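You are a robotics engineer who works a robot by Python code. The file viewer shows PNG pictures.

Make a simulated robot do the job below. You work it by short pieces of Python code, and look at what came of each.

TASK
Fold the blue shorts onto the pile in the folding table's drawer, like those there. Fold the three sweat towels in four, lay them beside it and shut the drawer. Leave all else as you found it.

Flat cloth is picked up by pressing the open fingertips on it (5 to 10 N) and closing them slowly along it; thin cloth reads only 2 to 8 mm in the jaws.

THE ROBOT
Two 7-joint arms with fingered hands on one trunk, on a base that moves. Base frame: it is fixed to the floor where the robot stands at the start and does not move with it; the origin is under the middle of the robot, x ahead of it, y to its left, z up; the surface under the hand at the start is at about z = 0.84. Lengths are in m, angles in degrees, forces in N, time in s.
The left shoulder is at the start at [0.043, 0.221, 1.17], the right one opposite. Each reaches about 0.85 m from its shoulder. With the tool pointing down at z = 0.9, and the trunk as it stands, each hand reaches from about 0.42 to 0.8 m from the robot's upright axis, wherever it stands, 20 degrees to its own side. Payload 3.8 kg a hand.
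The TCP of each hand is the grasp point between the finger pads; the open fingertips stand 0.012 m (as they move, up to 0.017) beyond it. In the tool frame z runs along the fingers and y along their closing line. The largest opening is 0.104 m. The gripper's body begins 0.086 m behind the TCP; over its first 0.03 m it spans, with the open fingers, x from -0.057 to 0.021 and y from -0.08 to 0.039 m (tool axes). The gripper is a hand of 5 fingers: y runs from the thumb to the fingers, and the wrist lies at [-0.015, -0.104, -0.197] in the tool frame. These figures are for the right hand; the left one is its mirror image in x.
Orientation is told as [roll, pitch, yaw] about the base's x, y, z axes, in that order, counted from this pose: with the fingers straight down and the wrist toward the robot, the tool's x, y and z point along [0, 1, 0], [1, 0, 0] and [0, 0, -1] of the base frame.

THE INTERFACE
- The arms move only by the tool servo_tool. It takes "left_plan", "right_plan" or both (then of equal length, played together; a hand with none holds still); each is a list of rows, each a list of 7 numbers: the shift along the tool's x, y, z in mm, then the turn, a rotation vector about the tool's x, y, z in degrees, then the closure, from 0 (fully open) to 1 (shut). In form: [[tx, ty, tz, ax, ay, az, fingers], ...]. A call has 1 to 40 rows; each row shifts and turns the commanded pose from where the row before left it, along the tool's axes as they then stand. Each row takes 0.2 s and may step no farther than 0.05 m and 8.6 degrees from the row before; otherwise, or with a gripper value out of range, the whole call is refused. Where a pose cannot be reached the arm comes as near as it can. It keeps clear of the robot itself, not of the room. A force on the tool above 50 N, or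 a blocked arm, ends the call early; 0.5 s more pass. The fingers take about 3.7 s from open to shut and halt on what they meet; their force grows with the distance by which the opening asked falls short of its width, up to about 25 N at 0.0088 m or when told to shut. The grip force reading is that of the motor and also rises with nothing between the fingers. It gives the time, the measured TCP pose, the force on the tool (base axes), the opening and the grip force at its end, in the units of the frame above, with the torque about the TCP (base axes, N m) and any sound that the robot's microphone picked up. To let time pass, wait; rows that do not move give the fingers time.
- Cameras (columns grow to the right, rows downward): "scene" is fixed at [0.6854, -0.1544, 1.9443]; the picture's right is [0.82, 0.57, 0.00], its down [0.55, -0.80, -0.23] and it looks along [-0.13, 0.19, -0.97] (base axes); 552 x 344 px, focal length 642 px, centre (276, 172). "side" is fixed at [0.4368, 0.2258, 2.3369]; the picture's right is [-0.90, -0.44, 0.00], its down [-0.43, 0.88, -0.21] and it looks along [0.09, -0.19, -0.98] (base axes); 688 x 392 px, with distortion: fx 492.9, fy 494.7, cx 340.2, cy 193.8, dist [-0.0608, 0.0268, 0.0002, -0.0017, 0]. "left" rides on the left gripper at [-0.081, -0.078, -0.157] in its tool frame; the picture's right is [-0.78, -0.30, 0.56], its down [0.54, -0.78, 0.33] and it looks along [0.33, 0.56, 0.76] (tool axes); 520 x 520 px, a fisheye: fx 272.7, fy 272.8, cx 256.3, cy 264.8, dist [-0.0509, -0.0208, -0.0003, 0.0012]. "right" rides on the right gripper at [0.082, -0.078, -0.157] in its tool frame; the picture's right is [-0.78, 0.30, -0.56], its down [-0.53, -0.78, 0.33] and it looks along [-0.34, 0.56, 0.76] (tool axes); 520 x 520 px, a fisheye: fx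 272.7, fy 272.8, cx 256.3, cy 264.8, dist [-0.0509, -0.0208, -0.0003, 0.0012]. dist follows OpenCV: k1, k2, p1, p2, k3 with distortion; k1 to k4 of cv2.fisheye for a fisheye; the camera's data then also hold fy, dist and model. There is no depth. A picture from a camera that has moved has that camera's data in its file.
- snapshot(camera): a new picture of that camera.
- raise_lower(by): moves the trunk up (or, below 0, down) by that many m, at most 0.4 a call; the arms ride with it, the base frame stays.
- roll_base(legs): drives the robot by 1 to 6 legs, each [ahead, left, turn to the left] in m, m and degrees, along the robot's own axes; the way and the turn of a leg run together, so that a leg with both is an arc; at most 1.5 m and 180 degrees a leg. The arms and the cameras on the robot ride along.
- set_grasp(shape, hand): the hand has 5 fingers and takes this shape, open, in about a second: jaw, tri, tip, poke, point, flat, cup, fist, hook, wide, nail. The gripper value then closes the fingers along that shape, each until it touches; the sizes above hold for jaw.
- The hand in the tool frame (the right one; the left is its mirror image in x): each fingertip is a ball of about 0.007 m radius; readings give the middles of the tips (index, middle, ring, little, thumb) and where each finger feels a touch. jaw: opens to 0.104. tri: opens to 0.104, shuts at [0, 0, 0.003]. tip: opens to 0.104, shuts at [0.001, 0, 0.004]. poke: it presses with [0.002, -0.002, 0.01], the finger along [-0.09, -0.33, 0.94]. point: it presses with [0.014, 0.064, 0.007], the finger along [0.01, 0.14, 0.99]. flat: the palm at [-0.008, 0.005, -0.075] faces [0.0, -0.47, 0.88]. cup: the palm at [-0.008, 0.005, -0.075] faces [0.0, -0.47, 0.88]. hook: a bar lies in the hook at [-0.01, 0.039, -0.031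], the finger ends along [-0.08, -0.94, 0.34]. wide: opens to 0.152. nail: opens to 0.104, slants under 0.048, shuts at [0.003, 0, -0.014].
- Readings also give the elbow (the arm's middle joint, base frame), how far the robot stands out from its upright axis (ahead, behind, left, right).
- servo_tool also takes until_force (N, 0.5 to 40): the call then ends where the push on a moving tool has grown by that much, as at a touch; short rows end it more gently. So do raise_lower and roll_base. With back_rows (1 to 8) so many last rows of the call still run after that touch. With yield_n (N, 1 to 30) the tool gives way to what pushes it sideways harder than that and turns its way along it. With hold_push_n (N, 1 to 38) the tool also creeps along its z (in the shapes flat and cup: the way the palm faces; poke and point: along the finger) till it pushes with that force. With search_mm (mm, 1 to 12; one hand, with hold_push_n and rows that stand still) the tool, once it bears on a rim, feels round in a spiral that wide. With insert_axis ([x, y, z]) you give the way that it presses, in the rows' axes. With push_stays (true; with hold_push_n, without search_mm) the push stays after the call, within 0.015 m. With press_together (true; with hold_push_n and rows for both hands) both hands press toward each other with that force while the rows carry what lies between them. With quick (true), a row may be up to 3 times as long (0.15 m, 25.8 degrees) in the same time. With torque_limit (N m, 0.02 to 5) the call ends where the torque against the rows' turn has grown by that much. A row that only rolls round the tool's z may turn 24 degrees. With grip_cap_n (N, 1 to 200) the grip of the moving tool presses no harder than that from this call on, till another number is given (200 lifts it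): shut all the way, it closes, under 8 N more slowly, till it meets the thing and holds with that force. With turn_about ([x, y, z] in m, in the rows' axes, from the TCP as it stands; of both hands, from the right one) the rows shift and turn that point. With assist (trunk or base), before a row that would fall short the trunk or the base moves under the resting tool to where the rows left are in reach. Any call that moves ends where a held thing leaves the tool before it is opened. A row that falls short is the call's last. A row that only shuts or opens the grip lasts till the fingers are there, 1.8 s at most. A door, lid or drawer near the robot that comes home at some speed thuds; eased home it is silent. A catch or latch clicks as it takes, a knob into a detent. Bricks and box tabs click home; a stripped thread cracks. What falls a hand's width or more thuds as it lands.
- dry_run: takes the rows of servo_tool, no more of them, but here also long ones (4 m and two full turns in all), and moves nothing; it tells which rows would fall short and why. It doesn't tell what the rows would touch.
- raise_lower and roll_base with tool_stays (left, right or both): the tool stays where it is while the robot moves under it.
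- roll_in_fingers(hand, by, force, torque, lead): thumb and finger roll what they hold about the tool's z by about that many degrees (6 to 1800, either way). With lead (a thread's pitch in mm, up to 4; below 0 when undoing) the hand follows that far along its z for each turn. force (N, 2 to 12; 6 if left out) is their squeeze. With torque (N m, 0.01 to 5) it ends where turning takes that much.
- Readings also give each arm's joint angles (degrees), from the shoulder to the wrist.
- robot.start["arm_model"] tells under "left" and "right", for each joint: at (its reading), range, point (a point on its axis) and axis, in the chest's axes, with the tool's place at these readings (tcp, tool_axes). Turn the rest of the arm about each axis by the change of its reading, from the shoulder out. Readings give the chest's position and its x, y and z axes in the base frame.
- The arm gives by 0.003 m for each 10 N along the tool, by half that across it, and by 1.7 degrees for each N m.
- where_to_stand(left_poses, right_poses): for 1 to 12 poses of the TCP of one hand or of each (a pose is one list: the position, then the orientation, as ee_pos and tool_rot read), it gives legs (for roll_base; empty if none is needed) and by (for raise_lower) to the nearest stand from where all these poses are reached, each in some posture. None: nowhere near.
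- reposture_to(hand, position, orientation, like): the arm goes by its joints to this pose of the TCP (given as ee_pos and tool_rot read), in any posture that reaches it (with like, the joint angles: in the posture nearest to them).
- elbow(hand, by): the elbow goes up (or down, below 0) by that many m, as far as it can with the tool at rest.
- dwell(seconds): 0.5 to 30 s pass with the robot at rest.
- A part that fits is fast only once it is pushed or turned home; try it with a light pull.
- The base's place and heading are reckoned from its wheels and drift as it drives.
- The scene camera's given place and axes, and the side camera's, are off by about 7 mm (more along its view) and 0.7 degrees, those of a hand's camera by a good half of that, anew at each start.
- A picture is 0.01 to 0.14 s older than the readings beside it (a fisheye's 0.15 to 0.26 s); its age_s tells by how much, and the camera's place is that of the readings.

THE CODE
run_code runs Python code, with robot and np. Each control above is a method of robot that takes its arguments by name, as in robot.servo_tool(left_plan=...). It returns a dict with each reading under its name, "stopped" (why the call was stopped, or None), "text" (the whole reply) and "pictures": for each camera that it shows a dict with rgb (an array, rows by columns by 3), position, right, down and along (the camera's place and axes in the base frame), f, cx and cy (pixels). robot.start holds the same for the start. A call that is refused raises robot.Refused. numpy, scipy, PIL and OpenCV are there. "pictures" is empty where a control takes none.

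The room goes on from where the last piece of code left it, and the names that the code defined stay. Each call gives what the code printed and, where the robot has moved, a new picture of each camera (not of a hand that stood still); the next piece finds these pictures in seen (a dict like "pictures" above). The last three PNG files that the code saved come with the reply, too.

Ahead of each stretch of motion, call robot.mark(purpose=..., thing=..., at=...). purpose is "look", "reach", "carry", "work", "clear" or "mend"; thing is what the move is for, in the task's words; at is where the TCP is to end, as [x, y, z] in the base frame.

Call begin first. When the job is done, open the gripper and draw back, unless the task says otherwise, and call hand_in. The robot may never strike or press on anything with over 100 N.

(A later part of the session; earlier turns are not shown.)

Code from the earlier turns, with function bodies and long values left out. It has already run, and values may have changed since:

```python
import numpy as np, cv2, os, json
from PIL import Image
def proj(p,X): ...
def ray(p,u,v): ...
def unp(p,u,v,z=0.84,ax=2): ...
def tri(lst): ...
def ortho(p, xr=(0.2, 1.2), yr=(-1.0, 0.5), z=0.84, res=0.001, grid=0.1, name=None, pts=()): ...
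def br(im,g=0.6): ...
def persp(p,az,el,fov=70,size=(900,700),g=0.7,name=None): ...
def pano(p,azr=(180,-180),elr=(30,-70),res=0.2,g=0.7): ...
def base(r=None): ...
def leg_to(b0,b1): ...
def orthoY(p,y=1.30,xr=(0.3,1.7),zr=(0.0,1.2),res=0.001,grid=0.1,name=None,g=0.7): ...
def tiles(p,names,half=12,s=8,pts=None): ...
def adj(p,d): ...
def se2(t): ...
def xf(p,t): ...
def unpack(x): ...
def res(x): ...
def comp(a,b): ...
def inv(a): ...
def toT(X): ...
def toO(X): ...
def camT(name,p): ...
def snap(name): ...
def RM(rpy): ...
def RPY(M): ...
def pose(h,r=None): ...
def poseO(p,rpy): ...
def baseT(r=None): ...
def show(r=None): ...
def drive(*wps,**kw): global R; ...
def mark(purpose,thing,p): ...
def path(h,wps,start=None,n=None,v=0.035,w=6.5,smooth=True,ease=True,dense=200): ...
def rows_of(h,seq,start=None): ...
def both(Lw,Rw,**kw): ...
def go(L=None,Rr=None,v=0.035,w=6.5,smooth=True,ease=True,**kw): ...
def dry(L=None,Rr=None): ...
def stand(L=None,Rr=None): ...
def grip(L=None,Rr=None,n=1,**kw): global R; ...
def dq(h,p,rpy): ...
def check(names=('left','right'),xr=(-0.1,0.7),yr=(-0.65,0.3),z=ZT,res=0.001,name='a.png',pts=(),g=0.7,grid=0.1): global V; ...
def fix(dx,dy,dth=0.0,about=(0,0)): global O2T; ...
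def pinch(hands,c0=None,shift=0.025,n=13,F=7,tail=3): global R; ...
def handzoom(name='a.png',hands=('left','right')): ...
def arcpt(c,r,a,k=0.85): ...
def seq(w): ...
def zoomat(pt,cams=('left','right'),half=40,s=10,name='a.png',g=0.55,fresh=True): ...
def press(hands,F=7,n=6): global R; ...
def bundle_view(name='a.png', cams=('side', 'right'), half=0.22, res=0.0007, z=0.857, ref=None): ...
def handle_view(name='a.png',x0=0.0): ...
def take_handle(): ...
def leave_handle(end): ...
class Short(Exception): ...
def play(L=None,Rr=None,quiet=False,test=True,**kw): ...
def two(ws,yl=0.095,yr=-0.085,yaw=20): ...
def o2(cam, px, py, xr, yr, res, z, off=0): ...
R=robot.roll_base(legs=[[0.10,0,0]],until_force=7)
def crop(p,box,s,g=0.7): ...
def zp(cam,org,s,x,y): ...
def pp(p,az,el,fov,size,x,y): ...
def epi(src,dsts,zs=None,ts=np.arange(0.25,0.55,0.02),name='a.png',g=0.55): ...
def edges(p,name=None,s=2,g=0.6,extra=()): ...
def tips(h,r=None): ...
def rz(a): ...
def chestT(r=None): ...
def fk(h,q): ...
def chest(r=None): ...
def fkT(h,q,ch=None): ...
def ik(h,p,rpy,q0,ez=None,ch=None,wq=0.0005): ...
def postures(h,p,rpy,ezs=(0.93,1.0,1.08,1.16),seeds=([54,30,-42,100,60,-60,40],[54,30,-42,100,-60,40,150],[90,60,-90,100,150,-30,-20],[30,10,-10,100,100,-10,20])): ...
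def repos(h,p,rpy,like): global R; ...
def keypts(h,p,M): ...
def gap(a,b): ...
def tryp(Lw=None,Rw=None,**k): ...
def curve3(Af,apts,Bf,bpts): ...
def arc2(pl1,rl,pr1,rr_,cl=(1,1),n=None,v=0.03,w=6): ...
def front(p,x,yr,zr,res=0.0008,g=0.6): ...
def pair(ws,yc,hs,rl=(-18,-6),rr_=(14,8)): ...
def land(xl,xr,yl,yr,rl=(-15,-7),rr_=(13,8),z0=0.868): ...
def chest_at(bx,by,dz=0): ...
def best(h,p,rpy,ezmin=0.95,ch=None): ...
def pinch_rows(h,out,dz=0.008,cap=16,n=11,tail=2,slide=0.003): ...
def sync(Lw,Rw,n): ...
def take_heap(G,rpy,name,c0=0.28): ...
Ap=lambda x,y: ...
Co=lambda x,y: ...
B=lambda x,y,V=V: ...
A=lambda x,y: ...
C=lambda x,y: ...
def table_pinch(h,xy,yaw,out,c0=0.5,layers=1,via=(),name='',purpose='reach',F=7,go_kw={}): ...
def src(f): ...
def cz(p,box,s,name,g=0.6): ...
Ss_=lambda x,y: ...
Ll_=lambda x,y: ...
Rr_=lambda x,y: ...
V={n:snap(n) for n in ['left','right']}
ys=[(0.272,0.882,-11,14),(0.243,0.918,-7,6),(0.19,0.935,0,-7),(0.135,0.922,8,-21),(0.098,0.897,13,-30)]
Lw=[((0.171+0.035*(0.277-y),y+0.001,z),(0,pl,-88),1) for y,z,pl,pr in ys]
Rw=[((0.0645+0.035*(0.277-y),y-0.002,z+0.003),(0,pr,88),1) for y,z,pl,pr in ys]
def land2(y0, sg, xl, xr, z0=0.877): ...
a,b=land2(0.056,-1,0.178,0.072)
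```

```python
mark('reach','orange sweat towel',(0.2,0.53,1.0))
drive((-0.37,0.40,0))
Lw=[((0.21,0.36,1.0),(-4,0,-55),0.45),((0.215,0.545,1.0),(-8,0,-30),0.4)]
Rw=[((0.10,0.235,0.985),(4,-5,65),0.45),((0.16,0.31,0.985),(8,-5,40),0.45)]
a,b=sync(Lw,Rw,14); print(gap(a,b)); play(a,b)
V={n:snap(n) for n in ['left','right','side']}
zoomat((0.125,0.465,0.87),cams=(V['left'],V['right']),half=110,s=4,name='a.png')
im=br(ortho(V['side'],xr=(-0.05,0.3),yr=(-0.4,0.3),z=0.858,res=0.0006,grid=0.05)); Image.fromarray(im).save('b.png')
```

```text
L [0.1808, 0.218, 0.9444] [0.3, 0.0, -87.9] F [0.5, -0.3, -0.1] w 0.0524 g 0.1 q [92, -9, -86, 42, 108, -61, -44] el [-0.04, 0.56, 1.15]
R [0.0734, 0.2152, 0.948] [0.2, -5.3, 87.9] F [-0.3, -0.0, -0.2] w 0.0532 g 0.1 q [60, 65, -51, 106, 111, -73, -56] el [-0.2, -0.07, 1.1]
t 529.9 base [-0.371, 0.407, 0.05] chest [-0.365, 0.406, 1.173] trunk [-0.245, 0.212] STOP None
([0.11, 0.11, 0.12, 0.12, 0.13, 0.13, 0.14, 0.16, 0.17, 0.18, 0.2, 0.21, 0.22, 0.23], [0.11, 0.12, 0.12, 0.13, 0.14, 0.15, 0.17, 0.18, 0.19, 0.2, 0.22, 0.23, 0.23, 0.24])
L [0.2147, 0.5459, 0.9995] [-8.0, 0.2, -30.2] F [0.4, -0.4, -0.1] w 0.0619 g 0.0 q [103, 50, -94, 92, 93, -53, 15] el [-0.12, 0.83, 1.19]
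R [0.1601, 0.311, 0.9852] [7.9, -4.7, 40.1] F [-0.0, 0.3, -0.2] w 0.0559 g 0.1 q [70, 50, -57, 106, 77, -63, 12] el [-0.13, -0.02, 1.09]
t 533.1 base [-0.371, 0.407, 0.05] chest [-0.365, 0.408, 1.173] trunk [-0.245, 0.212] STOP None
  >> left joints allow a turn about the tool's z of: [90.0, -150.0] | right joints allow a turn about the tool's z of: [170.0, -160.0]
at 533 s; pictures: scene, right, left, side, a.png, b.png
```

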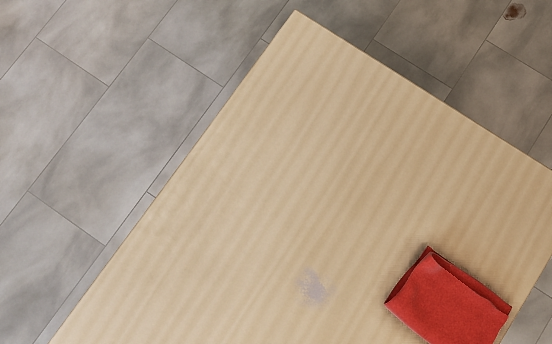

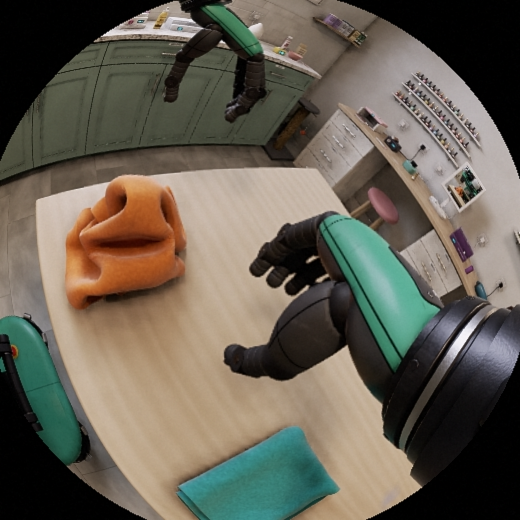

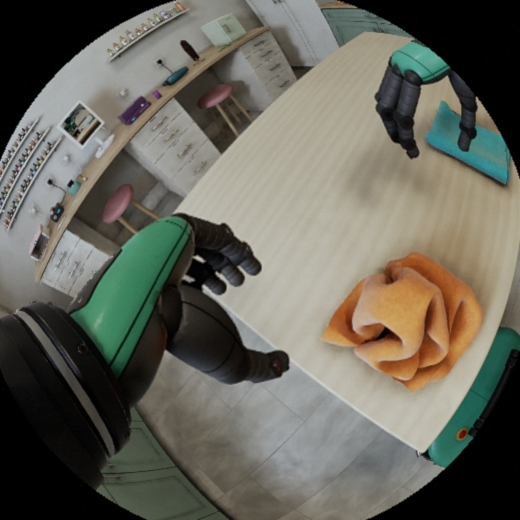

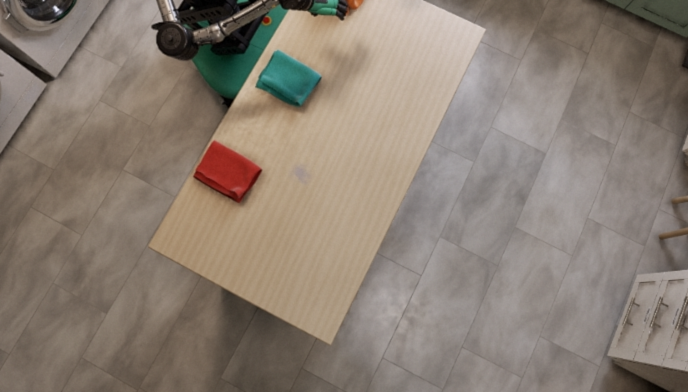

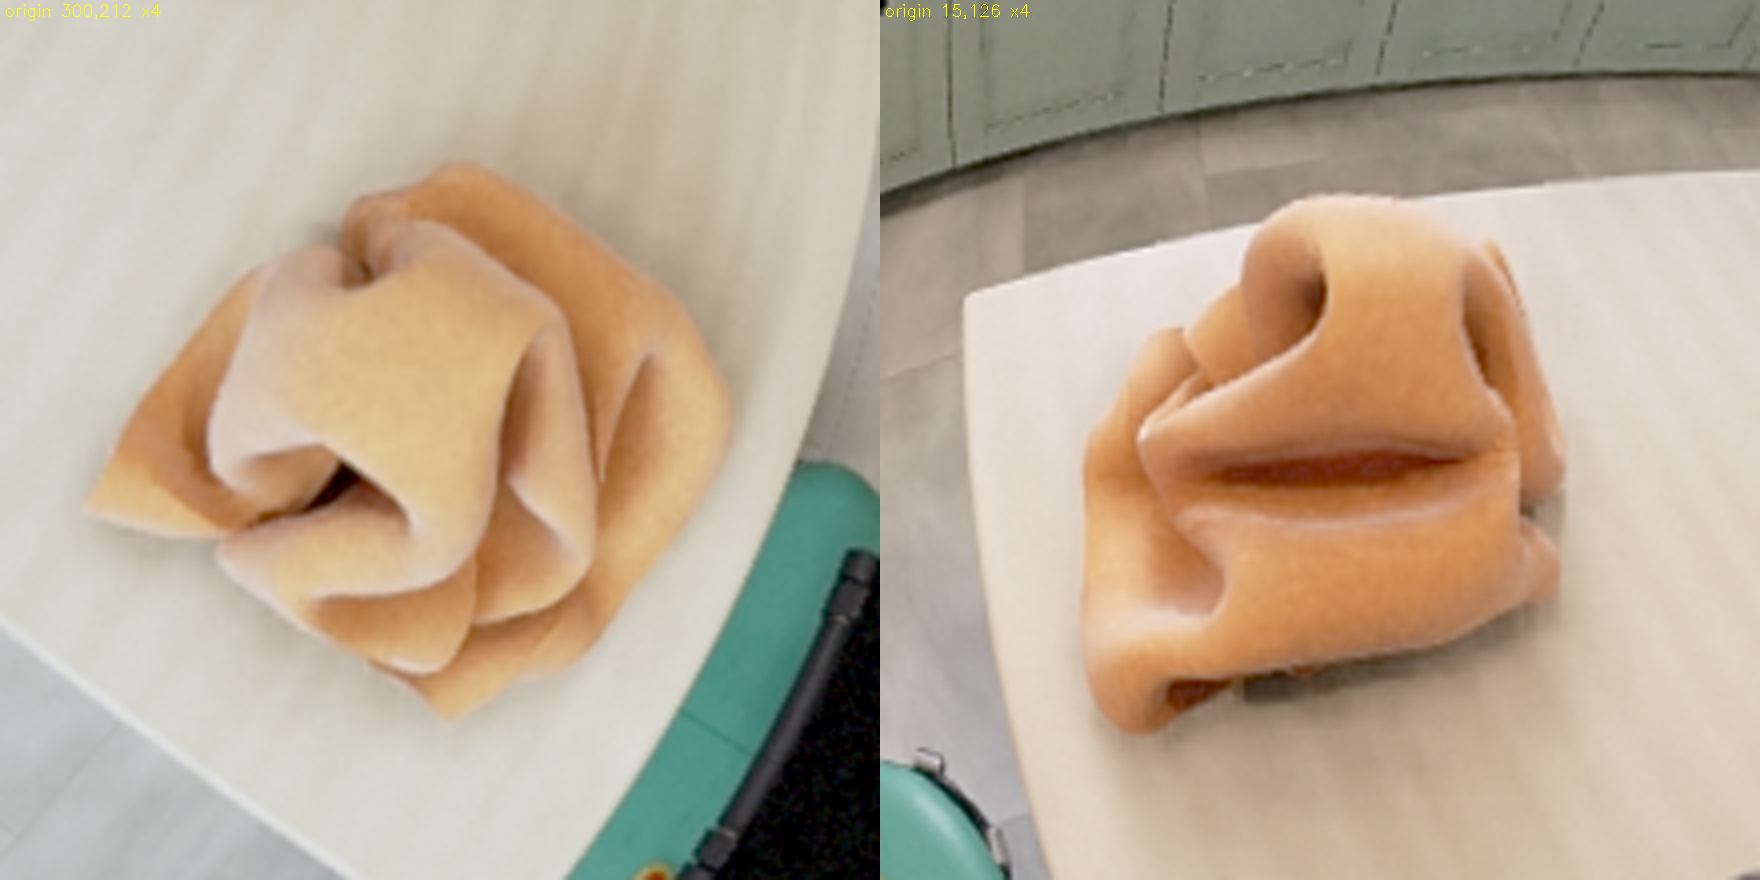

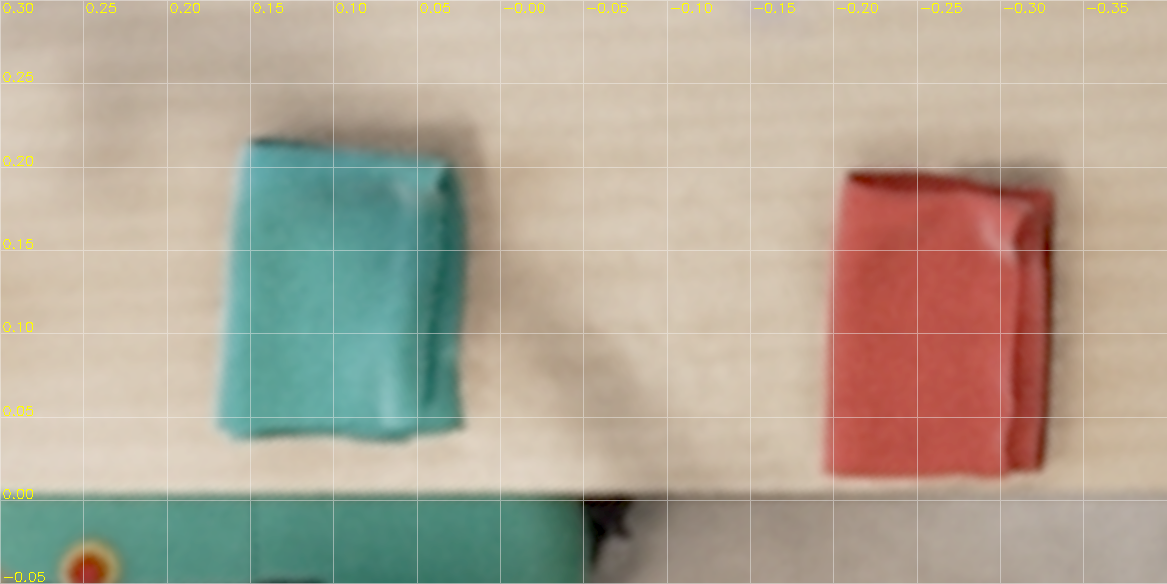

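```python
Ll_=lambda x,y: zp(V['left'],(300,212),4,x,y); Rr_=lambda x,y: zp(V['right'],(15,126),4,x-880,y)
print('farleft',tri([Ll_(85,510),Rr_(1495,243)]))
for nm,xy in [('tip',(85,510)),('edge end',(220,537)),('foot1',(112,455)),('foot2',(225,525)),('nearleft',(455,718)),('nl2',(525,677)),('nl3',(400,675))]:
    print(nm,unp(*Ll_(*xy),z=0.848).round(3))
print('ridge tip',tri([Ll_(552,312),Rr_(1140,435)]))
print('pocket',tri([Ll_(365,275),Rr_(1490,385)]))
print('near roll end',tri([Ll_(730,410),Rr_(1110,715)]))
Image.fromarray(np.hstack([br(ortho(V[n],xr=(-0.03,0.3),yr=(0.33,0.62),z=0.848,res=0.00035,grid=0.05)) for n in ('left','right')])).save('a.png')
Image.fromarray(np.hstack([edges(V['left'],s=1.7),edges(V['right'],s=1.7)])).save('b.png')
Vo=dict(V)
```

```text
farleft (array([0.20614497, 0.53226435, 0.86794264]), [2.465452968964655, 1.982891334553271])
tip [0.209 0.533 0.848]
edge end [0.169 0.518 0.848]
foot1 [0.212 0.515 0.848]
foot2 [0.17  0.514 0.848]
nearleft [0.074 0.525 0.848]
nl2 [0.062 0.504 0.848]
nl3 [0.097 0.523 0.848]
ridge tip (array([0.08931616, 0.44178343, 0.93004722]), [23.785433493279676, 23.89334616549703])
pocket (array([0.16407237, 0.44687967, 0.90941088]), [1.3306980365429382, 1.2200798216404325])
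near roll end (array([0.03916757, 0.4080351 , 0.85772022]), [0.5497106798249016, 0.6315759692682266])
at 533 s; pictures: a.png, b.png
```

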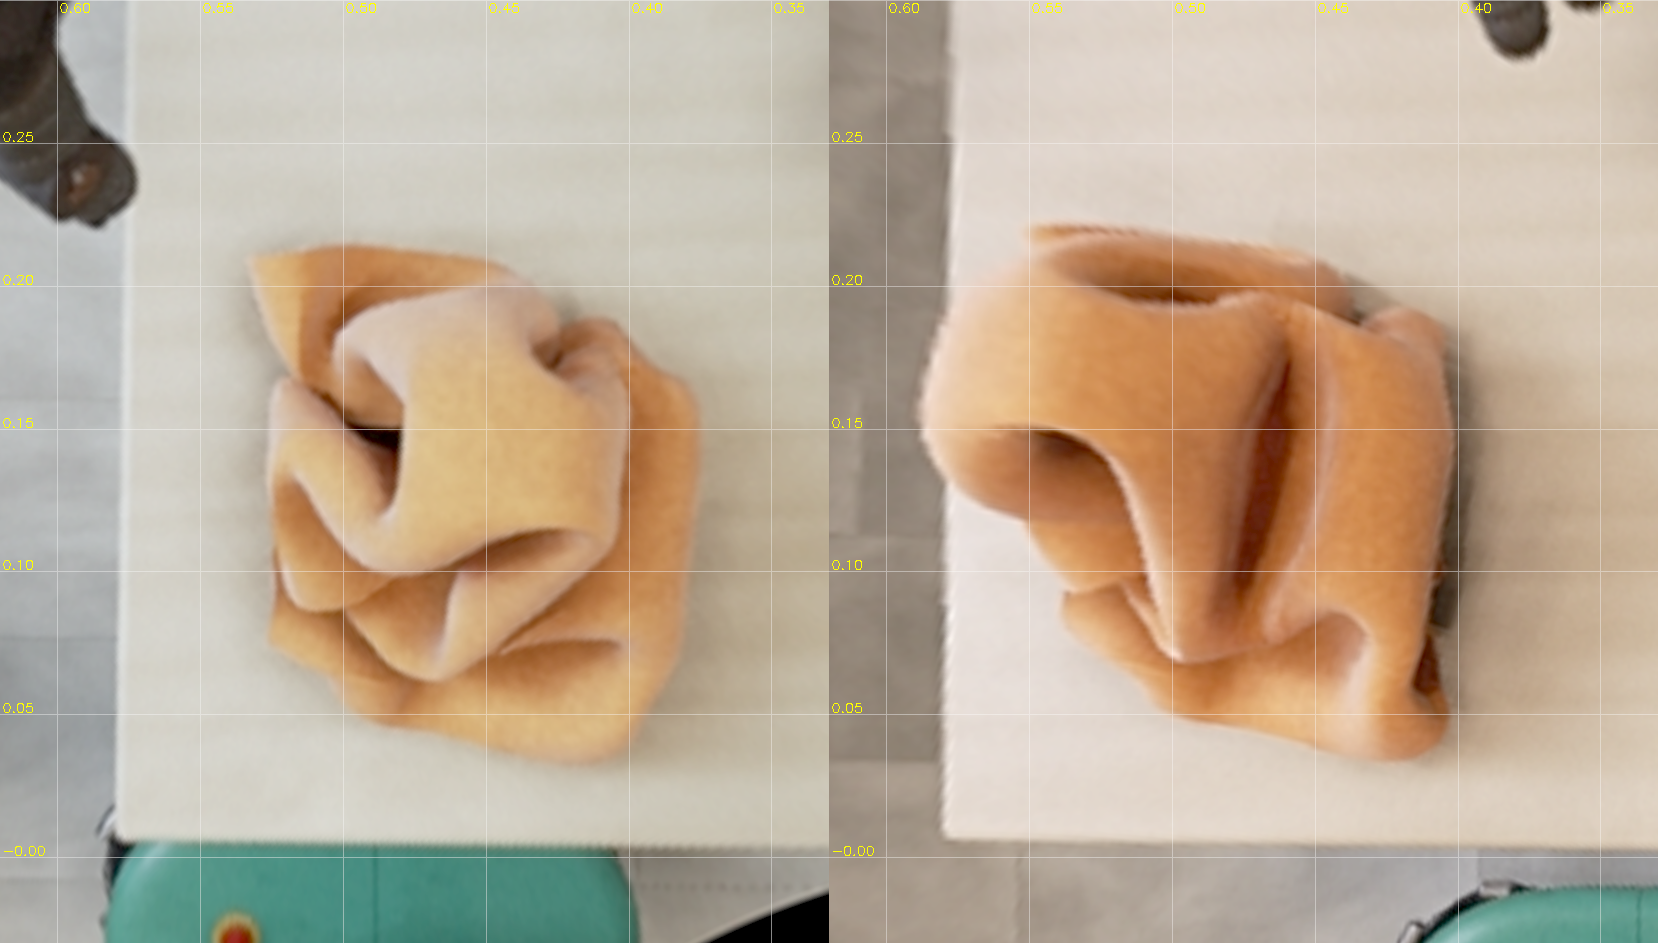

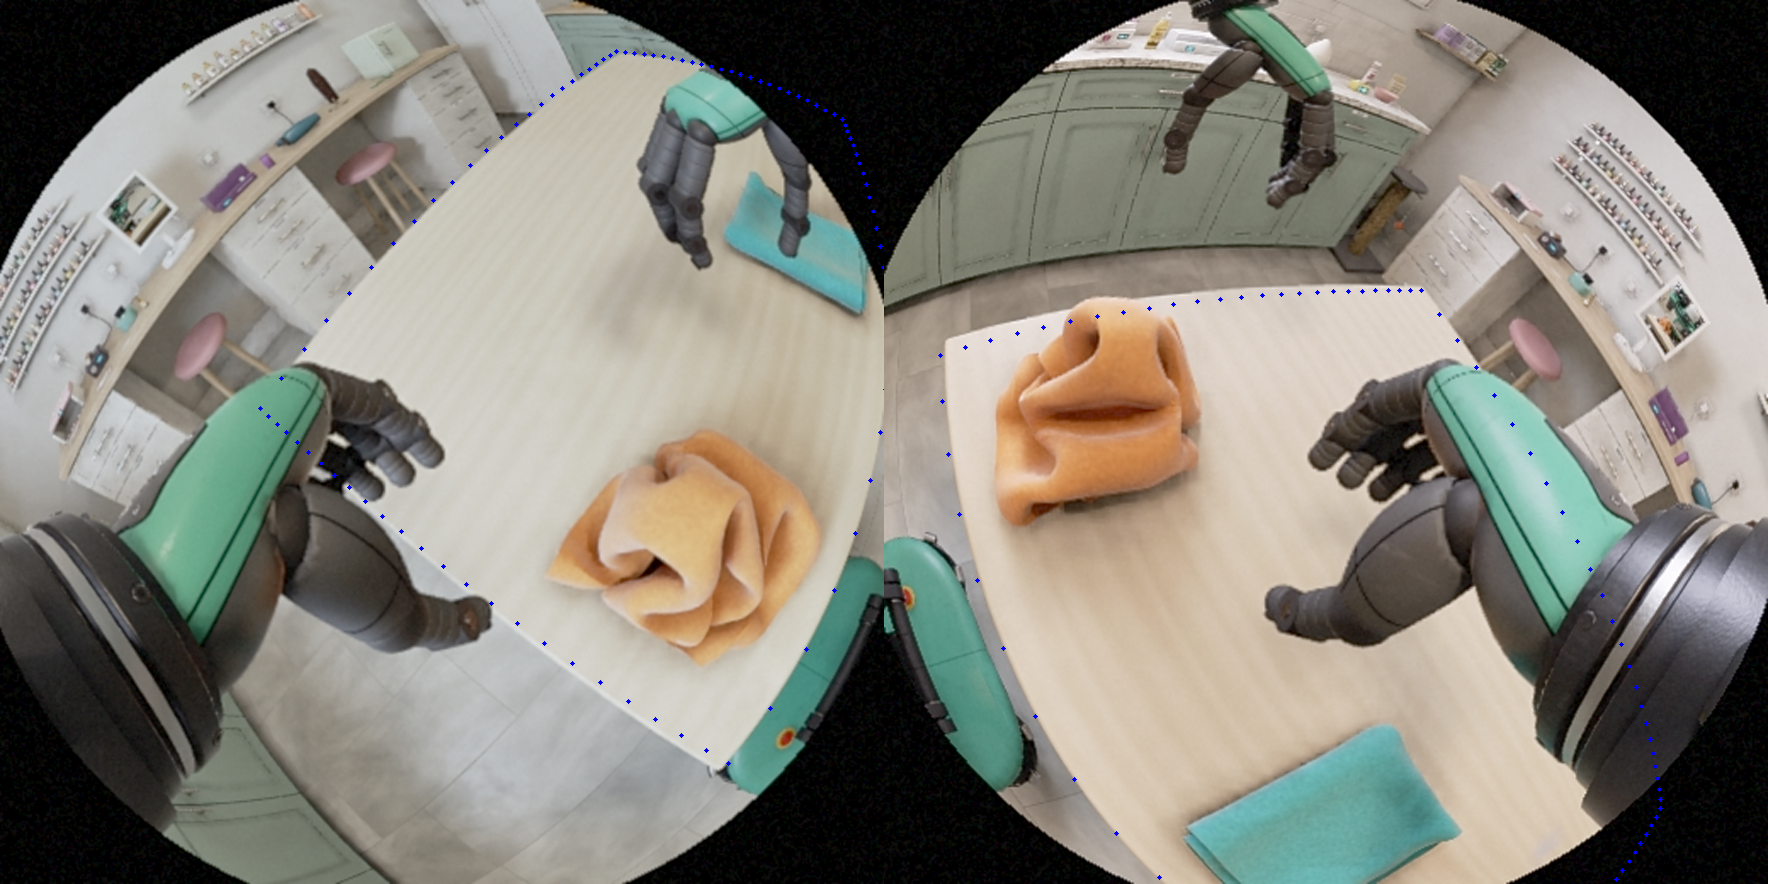

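```python
fix(-0.003,-0.005)
mark('reach','orange sweat towel',(0.195,0.56,0.895))
go([((0.205,0.555,0.95),(-3,-6,-65),0.5),((0.195,0.56,0.895),(0,-10,-88),0.55)],None)
V={n:snap(n) for n in ['left','right']}
zoomat((0.16,0.5,0.86),cams=(V['left'],),half=100,s=6,name='a.png')
```

```text
L [0.1952, 0.5596, 0.8955] [0.0, -10.2, -87.7] F [0.3, -0.3, 0.1] w 0.0467 g 0.1 q [82, 44, -82, 68, 126, -67, -76] el [-0.1, 0.8, 1.11]
R [0.1571, 0.3055, 0.9855] [7.9, -4.9, 40.1] F [-0.1, 0.5, -0.4] w 0.0559 g 0.0 q [70, 50, -57, 106, 77, -63, 12] el [-0.14, -0.03, 1.09]
t 536.0 base [-0.374, 0.402, 0.05] chest [-0.368, 0.402, 1.173] trunk [-0.245, 0.212] STOP None
  >> left joints allow a turn about the tool's z of: [50.0, -240.0]
at 536 s; pictures: scene, left, side, a.png
```

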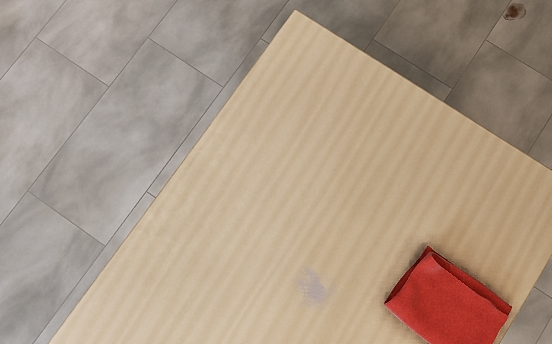

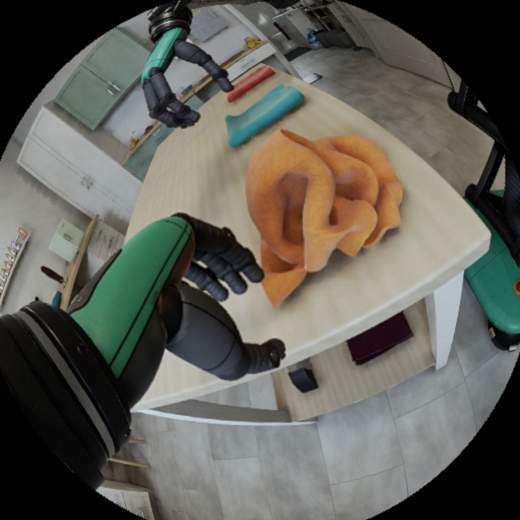

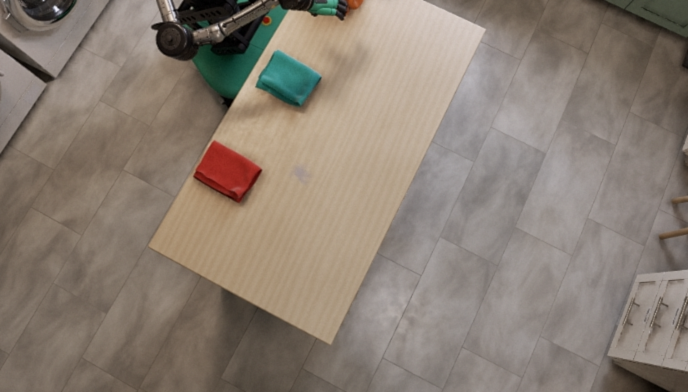

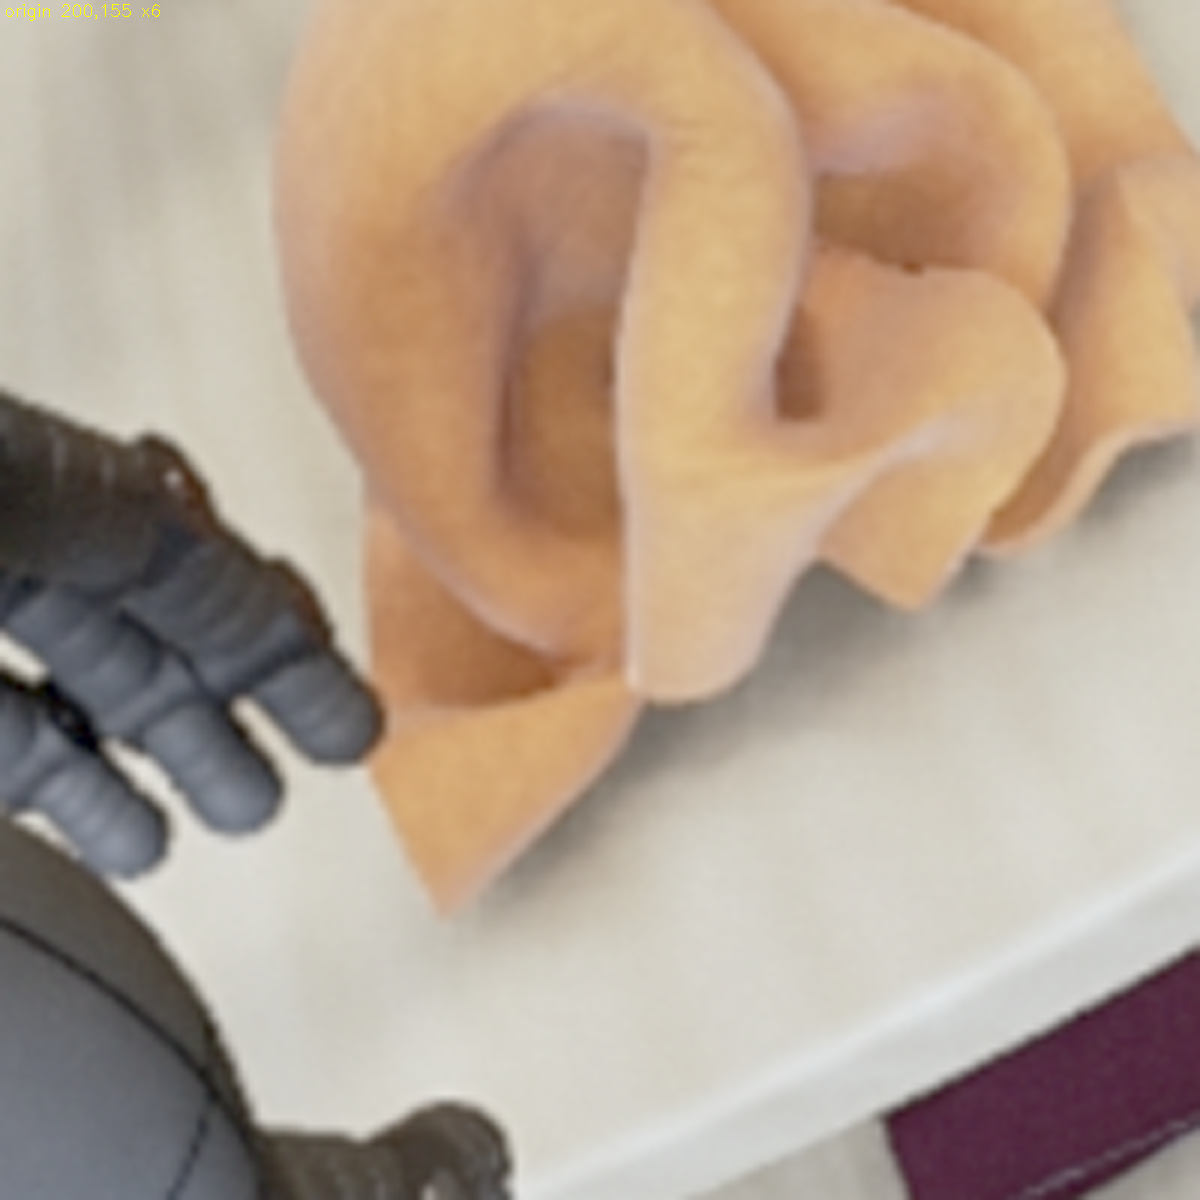

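```python
Po=dict(Vo['left']); Po['position']=np.array(Po['position'])+[-0.003,-0.005,0]
A_=lambda x,y: zp(Po,(300,212),4,x,y); B_=lambda x,y: zp(V['left'],(200,155),6,x,y)
print('tip',tri([A_(85,510),B_(447,918)]))
print('ridge'); curve3(B_,[(400,714),(470,708),(540,690),(610,676)],A_,[(112,455),(135,462),(165,490),(200,512),(235,528)])
print('edge'); curve3(B_,[(500,870),(560,805),(620,735)],A_,[(85,510),(120,522),(170,533),(220,538),(250,530)])
print('far'); curve3(B_,[(405,840),(375,770),(370,640),(367,520)],A_,[(85,510),(112,455),(150,390),(200,325),(255,270)])
print('lobe'); curve3(B_,[(400,520),(450,585),(500,625),(560,660)],A_,[(260,290),(230,360),(210,430),(212,470),(240,495),(290,505)])
print('lobe2'); curve3(B_,[(632,690),(680,700),(740,680)],A_,[(240,535),(218,548),(222,570),(260,600),(320,635)])
print('p2',tri([A_(372,662),B_(915,610)]))
zoomat((0.09,0.5,0.86),cams=(V['left'],),half=60,s=10,name='a.png')
```

```text
tip (array([0.20518143, 0.52790436, 0.84773191]), [0.6873402637128072, 0.9268259651969597])
ridge
(400, 714) [145. 471.] [0.191 0.51  0.873] [0. 0.]
(470, 708) [170. 493.] [0.183 0.511 0.867] [0.1 0. ]
(540, 690) [199. 511.] [0.173 0.511 0.862] [0. 0.]
(610, 676) [228. 525.] [0.165 0.509 0.855] [0. 0.]
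edge
(500, 870) [123. 523.] [0.194 0.525 0.848] [0.1 0. ]
(560, 805) [165. 532.] [0.181 0.52  0.848] [0.1 0.1]
(620, 735) [210. 537.] [0.168 0.514 0.848] [0. 0.]
far
(405, 840) [116. 447.] [0.211 0.507 0.843] [0. 0.]
(375, 770) [134. 417.] [0.209 0.497 0.85 ] [0. 0.]
(370, 640) [204. 321.] [0.211 0.458 0.838] [0. 0.]
(367, 520) [255. 270.] [0.203 0.437 0.844] [0.6 0.5]
lobe
(400, 520) [211. 453.] [0.173 0.498 0.894] [0. 0.]
(450, 585) [211. 458.] [0.176 0.498 0.878] [0. 0.]
(500, 625) [216. 473.] [0.175 0.499 0.867] [0.1 0. ]
(560, 660) [228. 484.] [0.172 0.499 0.852] [0. 0.]
lobe2
(632, 690) [226. 543.] [0.162 0.514 0.855] [0. 0.]
(680, 700) [229. 575.] [0.156 0.521 0.856] [0. 0.]
(740, 680) [252. 594.] [0.147 0.521 0.854] [0. 0.]
p2 (array([0.11230475, 0.51990014, 0.84634546]), [6.404325683719083, 9.286947086664288])
at 536 s; pictures: a.png
```

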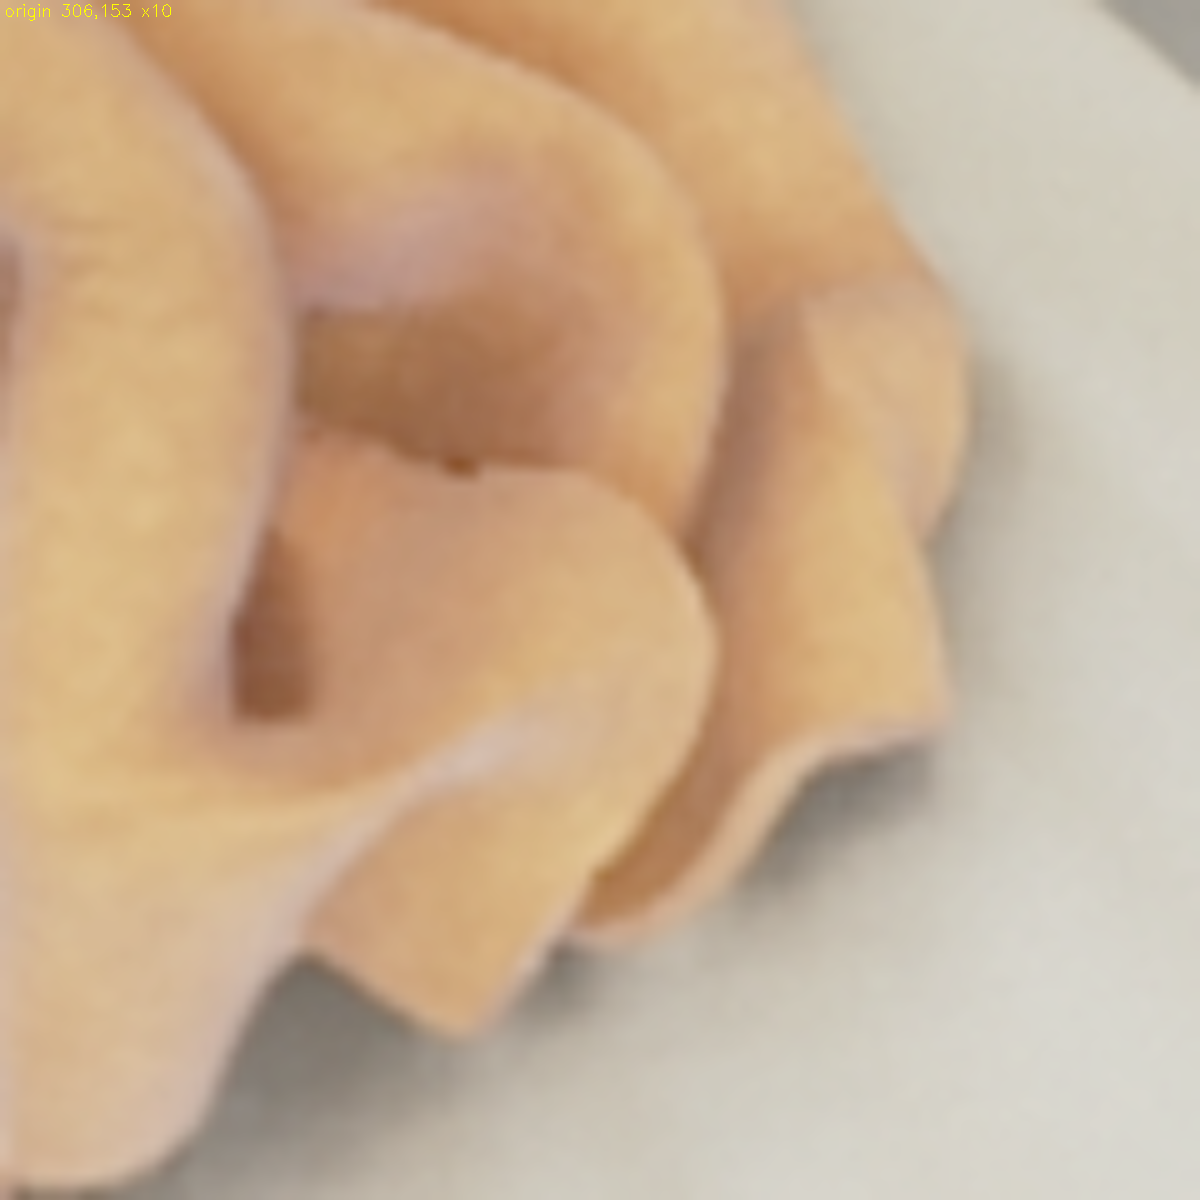

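```python
G=np.array([0.192,0.515,0.8615]); rp=(0,-14,-95)
mark('reach','orange sweat towel',G)
go([((0.197,0.528,0.901),rp,0.68),(G+[0.002,0.001,0.022],rp,0.71),(G,rp,0.71)],None,v=0.014,quiet=True)
press(['left'],F=4,n=3)
V={n:snap(n) for n in ['left','right']}
zoomat((0.19,0.51,0.86),cams=(V['left'],V['right']),half=55,s=8,name='a.png')
```

```text
L [0.1918, 0.5144, 0.859] [0.1, -13.9, -95.1] F [0.4, 1.0, 4.6] w 0.0296 g 0.0 q [76, 35, -79, 59, 127, -70, -85] el [-0.09, 0.77, 1.08]
R [0.1568, 0.3058, 0.9853] [7.9, -4.9, 40.1] F [-0.2, 0.5, -0.2] w 0.0559 g 0.1 q [70, 50, -57, 106, 76, -63, 12] el [-0.14, -0.03, 1.09]
t 539.1 base [-0.374, 0.402, 0.15] chest [-0.369, 0.402, 1.173] trunk [-0.245, 0.212] STOP None
  >> left_mean force: [-0.32, -0.49, 1.88] | left_touch: [-, -, -, -, [-0.0041, -0.0257, 0.0119]] | right_mean force: [0.1, -0.44, -0.24] | left joints allow a turn about the tool's z of: [30.0, -50.0]
at 539 s; pictures: scene, left, side, a.png
```

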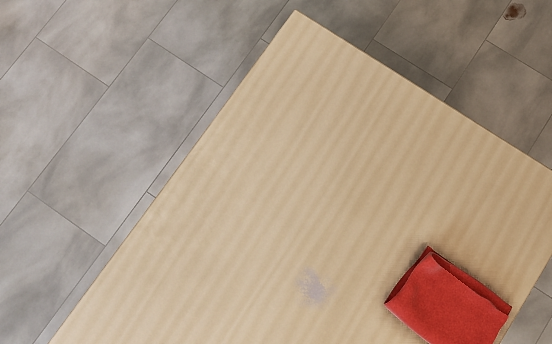

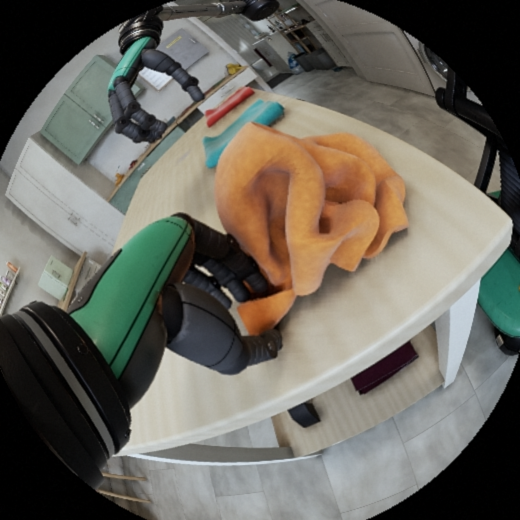

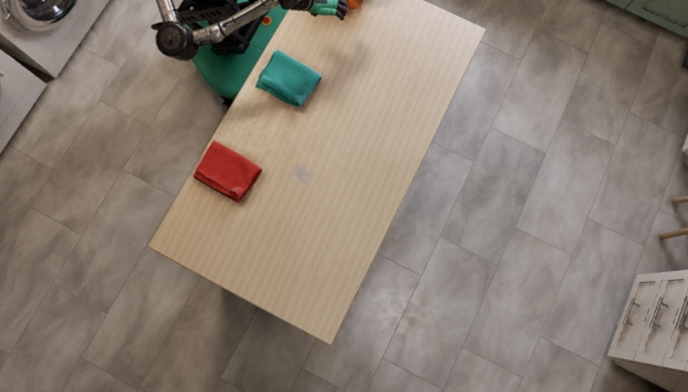

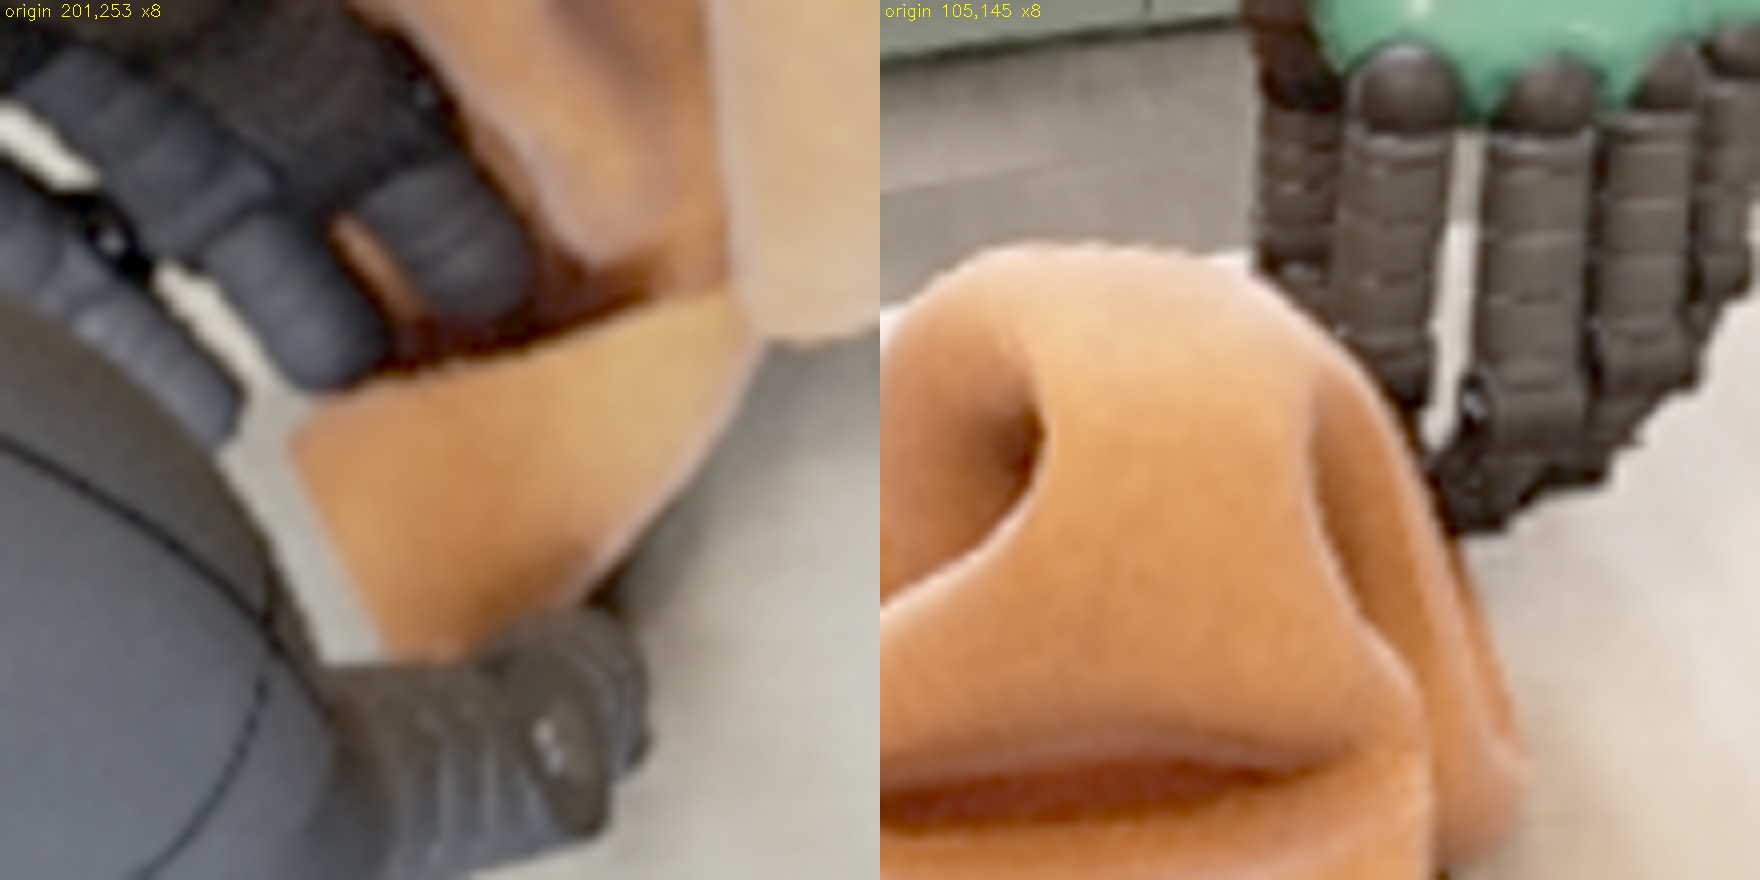

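```python
p,M=pose('left')
s=seq([(p+np.array([-0.003,-0.001,-0.002])*min(1,k/5),rp,0.71+0.29*min(1,k/7)) for k in range(1,10)])
play(s,None,test=False); print(R['left_fingertips'])
mark('work','orange sweat towel',(0.205,0.5,0.93))
p,M=pose('left')
go([(p+[0.002,0,0.015],rp,1),((0.205,0.5,0.93),(0,-14,-88),1)],None,v=0.014)
V={n:snap(n) for n in ['left','right']}
zoomat(pose('left')[0]-[0,0,0.01],cams=(V['left'],V['right']),half=55,s=8,name='a.png')
```

```text
L [0.1886, 0.5131, 0.8549] [0.0, -14.0, -95.1] F [-0.0, 0.1, 1.2] w 0.0046 g 24.5 q [76, 35, -79, 60, 127, -69, -85] el [-0.09, 0.77, 1.08]
R [0.1571, 0.3056, 0.9852] [7.9, -4.9, 40.1] F [-0.4, 0.4, 0.0] w 0.0559 g 0.0 q [70, 50, -57, 106, 76, -63, 12] el [-0.14, -0.03, 1.09]
t 541.4 base [-0.374, 0.402, 0.05] chest [-0.369, 0.402, 1.173] trunk [-0.245, 0.212] STOP None
  >> left_mean force: [-0.22, 0.1, 0.9] | right_mean force: [0.2, -0.42, -0.08] | left joints allow a turn about the tool's z of: [40.0, -50.0]
[[-0.0011, 0.0118, 0.0046], [0.0126, 0.0073, 0.003], [0.027, 0.0041, 0.0013], [0.0422, 0.0061, -0.012], [-0.0001, -0.0049, 0.0005]]
L [0.2051, 0.5003, 0.9298] [-0.1, -13.7, -88.0] F [0.4, -0.2, -0.2] w 0.0038 g 25.5 q [82, 38, -78, 67, 126, -66, -71] el [-0.09, 0.78, 1.11]
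R [0.1571, 0.3055, 0.9851] [7.9, -4.8, 40.1] F [-0.3, 0.4, -0.2] w 0.0559 g 0.1 q [71, 51, -59, 106, 77, -62, 12] el [-0.14, -0.03, 1.09]
t 543.4 base [-0.374, 0.402, 0.05] chest [-0.369, 0.402, 1.174] trunk [-0.245, 0.212] STOP None
  >> left joints allow a turn about the tool's z of: [50.0, -220.0]
at 544 s; pictures: scene, left, side, a.png
```

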